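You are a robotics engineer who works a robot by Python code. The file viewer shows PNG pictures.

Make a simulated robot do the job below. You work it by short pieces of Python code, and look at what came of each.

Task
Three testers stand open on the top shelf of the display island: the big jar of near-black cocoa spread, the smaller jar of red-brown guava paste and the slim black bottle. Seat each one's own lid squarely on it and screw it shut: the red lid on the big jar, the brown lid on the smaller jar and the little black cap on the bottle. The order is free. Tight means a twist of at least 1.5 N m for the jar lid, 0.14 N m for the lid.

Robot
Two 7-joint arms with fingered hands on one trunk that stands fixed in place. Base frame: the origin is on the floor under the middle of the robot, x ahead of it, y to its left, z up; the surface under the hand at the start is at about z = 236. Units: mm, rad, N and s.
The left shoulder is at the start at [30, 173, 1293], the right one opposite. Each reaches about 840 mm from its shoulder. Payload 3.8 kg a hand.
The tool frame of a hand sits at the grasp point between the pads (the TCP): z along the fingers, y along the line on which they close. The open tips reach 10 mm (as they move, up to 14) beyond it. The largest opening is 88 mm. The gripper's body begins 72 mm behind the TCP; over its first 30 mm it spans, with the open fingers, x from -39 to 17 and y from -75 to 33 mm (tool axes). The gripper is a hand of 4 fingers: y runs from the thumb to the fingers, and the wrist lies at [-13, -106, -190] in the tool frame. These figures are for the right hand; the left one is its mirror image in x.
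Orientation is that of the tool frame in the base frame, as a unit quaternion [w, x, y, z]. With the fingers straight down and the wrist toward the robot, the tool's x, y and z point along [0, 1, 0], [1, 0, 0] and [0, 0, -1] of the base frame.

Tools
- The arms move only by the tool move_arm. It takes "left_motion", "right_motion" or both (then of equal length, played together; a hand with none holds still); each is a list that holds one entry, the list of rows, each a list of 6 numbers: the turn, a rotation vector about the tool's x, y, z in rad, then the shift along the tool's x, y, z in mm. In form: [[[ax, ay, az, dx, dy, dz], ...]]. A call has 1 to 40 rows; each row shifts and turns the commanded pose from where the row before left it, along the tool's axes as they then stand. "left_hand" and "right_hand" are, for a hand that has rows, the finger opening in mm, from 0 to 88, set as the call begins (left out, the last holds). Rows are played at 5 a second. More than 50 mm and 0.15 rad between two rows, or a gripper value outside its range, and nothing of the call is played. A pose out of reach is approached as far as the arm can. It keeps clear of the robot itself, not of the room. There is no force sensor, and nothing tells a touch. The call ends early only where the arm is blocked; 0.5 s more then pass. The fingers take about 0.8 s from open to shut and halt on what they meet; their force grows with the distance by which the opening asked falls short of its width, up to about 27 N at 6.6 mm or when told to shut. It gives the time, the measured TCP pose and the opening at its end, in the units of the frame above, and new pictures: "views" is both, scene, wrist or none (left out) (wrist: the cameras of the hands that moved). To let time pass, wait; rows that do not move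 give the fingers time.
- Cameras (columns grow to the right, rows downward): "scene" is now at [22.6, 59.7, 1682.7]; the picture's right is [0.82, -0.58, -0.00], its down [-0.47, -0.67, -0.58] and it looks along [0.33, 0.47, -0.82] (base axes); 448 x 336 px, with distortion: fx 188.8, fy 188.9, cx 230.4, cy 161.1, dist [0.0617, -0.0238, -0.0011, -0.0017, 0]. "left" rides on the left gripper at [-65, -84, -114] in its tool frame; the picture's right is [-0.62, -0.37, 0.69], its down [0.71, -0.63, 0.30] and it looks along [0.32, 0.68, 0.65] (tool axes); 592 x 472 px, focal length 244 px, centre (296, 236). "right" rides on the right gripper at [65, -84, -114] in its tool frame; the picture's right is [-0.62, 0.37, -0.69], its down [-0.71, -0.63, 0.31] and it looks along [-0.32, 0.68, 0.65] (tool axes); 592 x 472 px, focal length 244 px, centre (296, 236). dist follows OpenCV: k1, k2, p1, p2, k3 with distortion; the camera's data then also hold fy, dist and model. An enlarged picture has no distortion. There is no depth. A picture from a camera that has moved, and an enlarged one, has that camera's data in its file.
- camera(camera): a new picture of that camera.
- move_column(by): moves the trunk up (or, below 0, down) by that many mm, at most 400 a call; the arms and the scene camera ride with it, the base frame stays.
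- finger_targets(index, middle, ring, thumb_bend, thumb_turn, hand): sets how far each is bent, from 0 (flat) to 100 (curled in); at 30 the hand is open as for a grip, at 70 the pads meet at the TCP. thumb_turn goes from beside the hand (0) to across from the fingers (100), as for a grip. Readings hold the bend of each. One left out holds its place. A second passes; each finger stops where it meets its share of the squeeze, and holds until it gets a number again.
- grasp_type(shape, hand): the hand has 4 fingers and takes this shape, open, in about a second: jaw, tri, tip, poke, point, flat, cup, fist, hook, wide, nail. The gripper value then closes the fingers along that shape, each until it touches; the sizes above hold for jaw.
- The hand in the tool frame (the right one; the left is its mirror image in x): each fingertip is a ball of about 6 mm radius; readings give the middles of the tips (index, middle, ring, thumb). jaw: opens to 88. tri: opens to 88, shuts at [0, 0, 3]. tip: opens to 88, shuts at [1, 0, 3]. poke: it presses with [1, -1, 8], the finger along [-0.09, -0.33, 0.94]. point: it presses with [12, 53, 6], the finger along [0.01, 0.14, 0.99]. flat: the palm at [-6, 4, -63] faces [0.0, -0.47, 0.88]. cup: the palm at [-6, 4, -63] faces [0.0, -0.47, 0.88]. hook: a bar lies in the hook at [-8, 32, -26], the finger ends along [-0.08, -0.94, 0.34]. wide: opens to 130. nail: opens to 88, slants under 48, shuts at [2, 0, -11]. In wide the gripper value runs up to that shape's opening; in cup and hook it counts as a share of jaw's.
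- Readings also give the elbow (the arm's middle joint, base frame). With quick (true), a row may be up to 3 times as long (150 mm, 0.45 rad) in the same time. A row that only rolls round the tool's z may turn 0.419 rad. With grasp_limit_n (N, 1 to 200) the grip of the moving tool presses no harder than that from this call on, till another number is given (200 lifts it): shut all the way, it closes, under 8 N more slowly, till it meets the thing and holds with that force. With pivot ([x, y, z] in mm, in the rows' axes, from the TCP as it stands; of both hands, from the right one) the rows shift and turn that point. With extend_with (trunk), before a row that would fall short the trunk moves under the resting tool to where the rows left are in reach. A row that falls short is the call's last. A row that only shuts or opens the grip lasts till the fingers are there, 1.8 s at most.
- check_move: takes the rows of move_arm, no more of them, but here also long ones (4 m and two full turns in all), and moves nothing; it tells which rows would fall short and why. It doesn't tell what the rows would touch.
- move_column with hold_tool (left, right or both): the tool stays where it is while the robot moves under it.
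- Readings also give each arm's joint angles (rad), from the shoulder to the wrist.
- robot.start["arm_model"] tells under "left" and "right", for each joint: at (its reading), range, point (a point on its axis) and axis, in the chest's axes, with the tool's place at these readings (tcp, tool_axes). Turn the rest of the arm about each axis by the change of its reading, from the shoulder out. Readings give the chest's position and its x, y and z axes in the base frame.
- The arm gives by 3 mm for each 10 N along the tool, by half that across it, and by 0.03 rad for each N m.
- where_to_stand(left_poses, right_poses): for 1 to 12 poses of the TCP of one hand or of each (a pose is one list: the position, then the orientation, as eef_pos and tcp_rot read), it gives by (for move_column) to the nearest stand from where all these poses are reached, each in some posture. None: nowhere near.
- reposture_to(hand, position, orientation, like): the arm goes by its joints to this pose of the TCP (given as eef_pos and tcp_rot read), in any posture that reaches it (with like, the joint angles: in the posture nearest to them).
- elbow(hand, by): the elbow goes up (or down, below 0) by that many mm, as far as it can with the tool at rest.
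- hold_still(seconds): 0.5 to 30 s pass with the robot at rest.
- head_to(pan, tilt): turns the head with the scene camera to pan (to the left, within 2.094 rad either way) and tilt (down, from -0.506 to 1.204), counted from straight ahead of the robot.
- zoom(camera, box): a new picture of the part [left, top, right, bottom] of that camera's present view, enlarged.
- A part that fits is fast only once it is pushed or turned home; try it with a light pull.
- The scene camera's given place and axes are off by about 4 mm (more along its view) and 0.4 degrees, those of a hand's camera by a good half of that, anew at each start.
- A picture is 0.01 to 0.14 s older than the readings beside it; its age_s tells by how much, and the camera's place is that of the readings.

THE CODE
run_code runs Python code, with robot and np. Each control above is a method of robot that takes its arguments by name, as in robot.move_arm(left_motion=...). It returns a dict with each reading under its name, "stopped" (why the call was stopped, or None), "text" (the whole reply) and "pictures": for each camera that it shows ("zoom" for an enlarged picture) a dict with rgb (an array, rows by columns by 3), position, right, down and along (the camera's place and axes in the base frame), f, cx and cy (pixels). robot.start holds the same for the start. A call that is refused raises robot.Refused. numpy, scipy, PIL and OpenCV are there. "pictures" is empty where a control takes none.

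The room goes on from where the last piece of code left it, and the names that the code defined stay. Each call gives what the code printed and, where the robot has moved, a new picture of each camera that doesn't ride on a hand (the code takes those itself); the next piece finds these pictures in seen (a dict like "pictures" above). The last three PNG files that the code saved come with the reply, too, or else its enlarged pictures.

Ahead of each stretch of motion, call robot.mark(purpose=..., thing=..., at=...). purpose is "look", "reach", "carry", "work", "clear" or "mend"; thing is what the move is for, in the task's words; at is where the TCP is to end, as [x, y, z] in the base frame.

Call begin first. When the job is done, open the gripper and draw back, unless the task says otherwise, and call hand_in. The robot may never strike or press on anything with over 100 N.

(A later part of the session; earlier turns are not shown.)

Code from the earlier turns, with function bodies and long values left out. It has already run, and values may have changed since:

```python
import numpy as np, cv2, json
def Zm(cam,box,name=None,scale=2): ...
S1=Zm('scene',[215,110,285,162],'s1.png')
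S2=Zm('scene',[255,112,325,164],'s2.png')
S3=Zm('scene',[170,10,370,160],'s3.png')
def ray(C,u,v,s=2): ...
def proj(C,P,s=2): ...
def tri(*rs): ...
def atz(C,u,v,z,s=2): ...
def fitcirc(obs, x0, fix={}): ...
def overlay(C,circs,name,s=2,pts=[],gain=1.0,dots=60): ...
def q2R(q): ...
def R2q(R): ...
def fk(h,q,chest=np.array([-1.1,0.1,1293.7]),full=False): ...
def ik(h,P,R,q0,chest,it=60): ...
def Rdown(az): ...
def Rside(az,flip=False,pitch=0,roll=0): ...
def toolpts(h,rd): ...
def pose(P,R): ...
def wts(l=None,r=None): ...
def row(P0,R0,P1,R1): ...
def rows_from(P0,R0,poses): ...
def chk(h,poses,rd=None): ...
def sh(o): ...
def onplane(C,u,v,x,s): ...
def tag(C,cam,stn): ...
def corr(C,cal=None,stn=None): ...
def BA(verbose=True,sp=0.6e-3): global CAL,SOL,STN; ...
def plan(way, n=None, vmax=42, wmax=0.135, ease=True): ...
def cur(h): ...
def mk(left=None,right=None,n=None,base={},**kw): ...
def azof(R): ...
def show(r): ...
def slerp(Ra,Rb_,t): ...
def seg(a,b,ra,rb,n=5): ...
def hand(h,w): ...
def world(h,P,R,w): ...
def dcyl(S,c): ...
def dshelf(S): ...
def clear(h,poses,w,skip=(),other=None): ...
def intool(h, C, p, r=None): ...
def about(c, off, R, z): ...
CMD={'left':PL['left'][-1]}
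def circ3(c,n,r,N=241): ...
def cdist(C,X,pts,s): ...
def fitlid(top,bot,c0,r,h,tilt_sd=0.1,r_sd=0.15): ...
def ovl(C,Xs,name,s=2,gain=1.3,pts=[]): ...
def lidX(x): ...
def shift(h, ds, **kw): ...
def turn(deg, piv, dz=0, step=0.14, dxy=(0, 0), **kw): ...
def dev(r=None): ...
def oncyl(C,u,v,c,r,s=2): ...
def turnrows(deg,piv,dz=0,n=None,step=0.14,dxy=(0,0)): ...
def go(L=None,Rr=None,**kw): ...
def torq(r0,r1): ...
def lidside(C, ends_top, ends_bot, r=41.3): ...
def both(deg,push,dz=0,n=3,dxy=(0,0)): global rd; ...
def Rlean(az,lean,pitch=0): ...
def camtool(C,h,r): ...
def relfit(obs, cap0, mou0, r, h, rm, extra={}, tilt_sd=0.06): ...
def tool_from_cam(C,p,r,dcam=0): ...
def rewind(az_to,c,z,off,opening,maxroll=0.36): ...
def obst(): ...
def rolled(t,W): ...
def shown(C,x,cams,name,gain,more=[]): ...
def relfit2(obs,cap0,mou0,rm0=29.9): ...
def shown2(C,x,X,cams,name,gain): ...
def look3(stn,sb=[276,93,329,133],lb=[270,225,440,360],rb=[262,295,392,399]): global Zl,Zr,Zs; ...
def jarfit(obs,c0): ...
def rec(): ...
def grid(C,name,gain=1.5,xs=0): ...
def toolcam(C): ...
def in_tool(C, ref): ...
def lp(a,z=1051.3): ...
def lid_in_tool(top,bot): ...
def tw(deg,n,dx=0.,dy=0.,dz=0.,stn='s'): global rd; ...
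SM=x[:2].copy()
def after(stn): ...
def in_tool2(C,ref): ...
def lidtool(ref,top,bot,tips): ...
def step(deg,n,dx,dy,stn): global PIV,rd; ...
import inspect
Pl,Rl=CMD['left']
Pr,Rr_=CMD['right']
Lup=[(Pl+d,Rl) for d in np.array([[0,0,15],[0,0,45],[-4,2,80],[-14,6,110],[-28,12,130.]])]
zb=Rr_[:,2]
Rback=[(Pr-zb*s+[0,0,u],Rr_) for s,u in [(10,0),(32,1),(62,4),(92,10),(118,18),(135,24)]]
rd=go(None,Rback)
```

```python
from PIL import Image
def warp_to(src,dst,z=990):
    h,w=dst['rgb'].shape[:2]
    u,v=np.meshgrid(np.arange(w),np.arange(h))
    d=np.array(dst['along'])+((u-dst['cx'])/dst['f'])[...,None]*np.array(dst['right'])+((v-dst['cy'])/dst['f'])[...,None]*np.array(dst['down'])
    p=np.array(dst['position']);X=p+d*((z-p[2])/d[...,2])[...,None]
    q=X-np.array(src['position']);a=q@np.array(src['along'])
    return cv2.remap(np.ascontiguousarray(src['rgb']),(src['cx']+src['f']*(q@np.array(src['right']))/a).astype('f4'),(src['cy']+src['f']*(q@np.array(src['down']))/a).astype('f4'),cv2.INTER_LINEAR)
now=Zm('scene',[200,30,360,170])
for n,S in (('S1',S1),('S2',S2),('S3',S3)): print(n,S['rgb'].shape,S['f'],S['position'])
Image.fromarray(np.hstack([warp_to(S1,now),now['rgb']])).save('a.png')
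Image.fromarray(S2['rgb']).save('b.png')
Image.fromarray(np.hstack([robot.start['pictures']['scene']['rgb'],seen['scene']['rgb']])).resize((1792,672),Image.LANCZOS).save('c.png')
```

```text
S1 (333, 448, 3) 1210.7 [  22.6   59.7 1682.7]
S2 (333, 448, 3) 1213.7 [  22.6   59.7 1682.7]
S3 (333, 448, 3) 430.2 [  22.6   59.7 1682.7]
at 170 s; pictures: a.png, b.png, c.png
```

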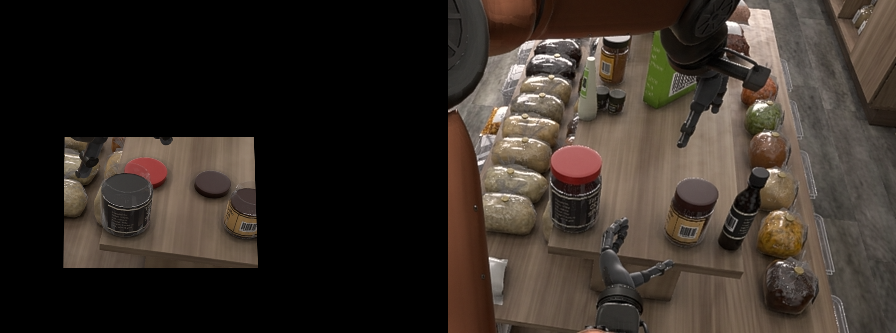

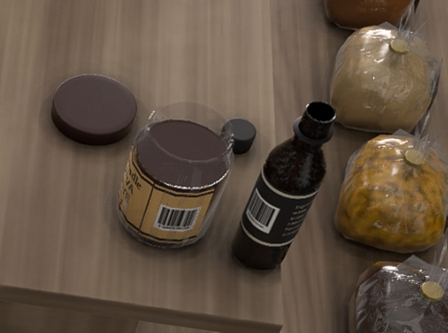

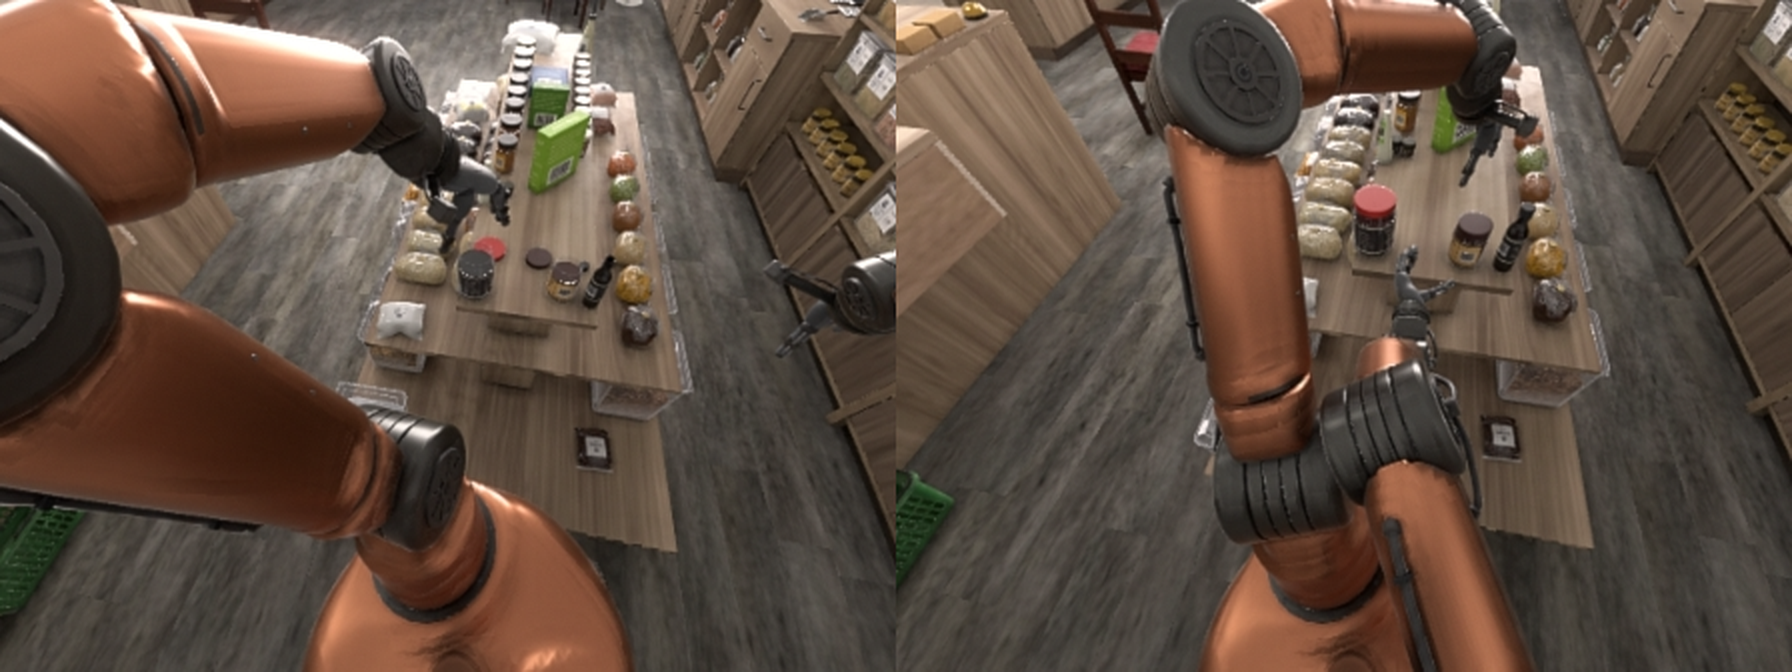

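Request:
hand_in()

```text
Handed in.
```

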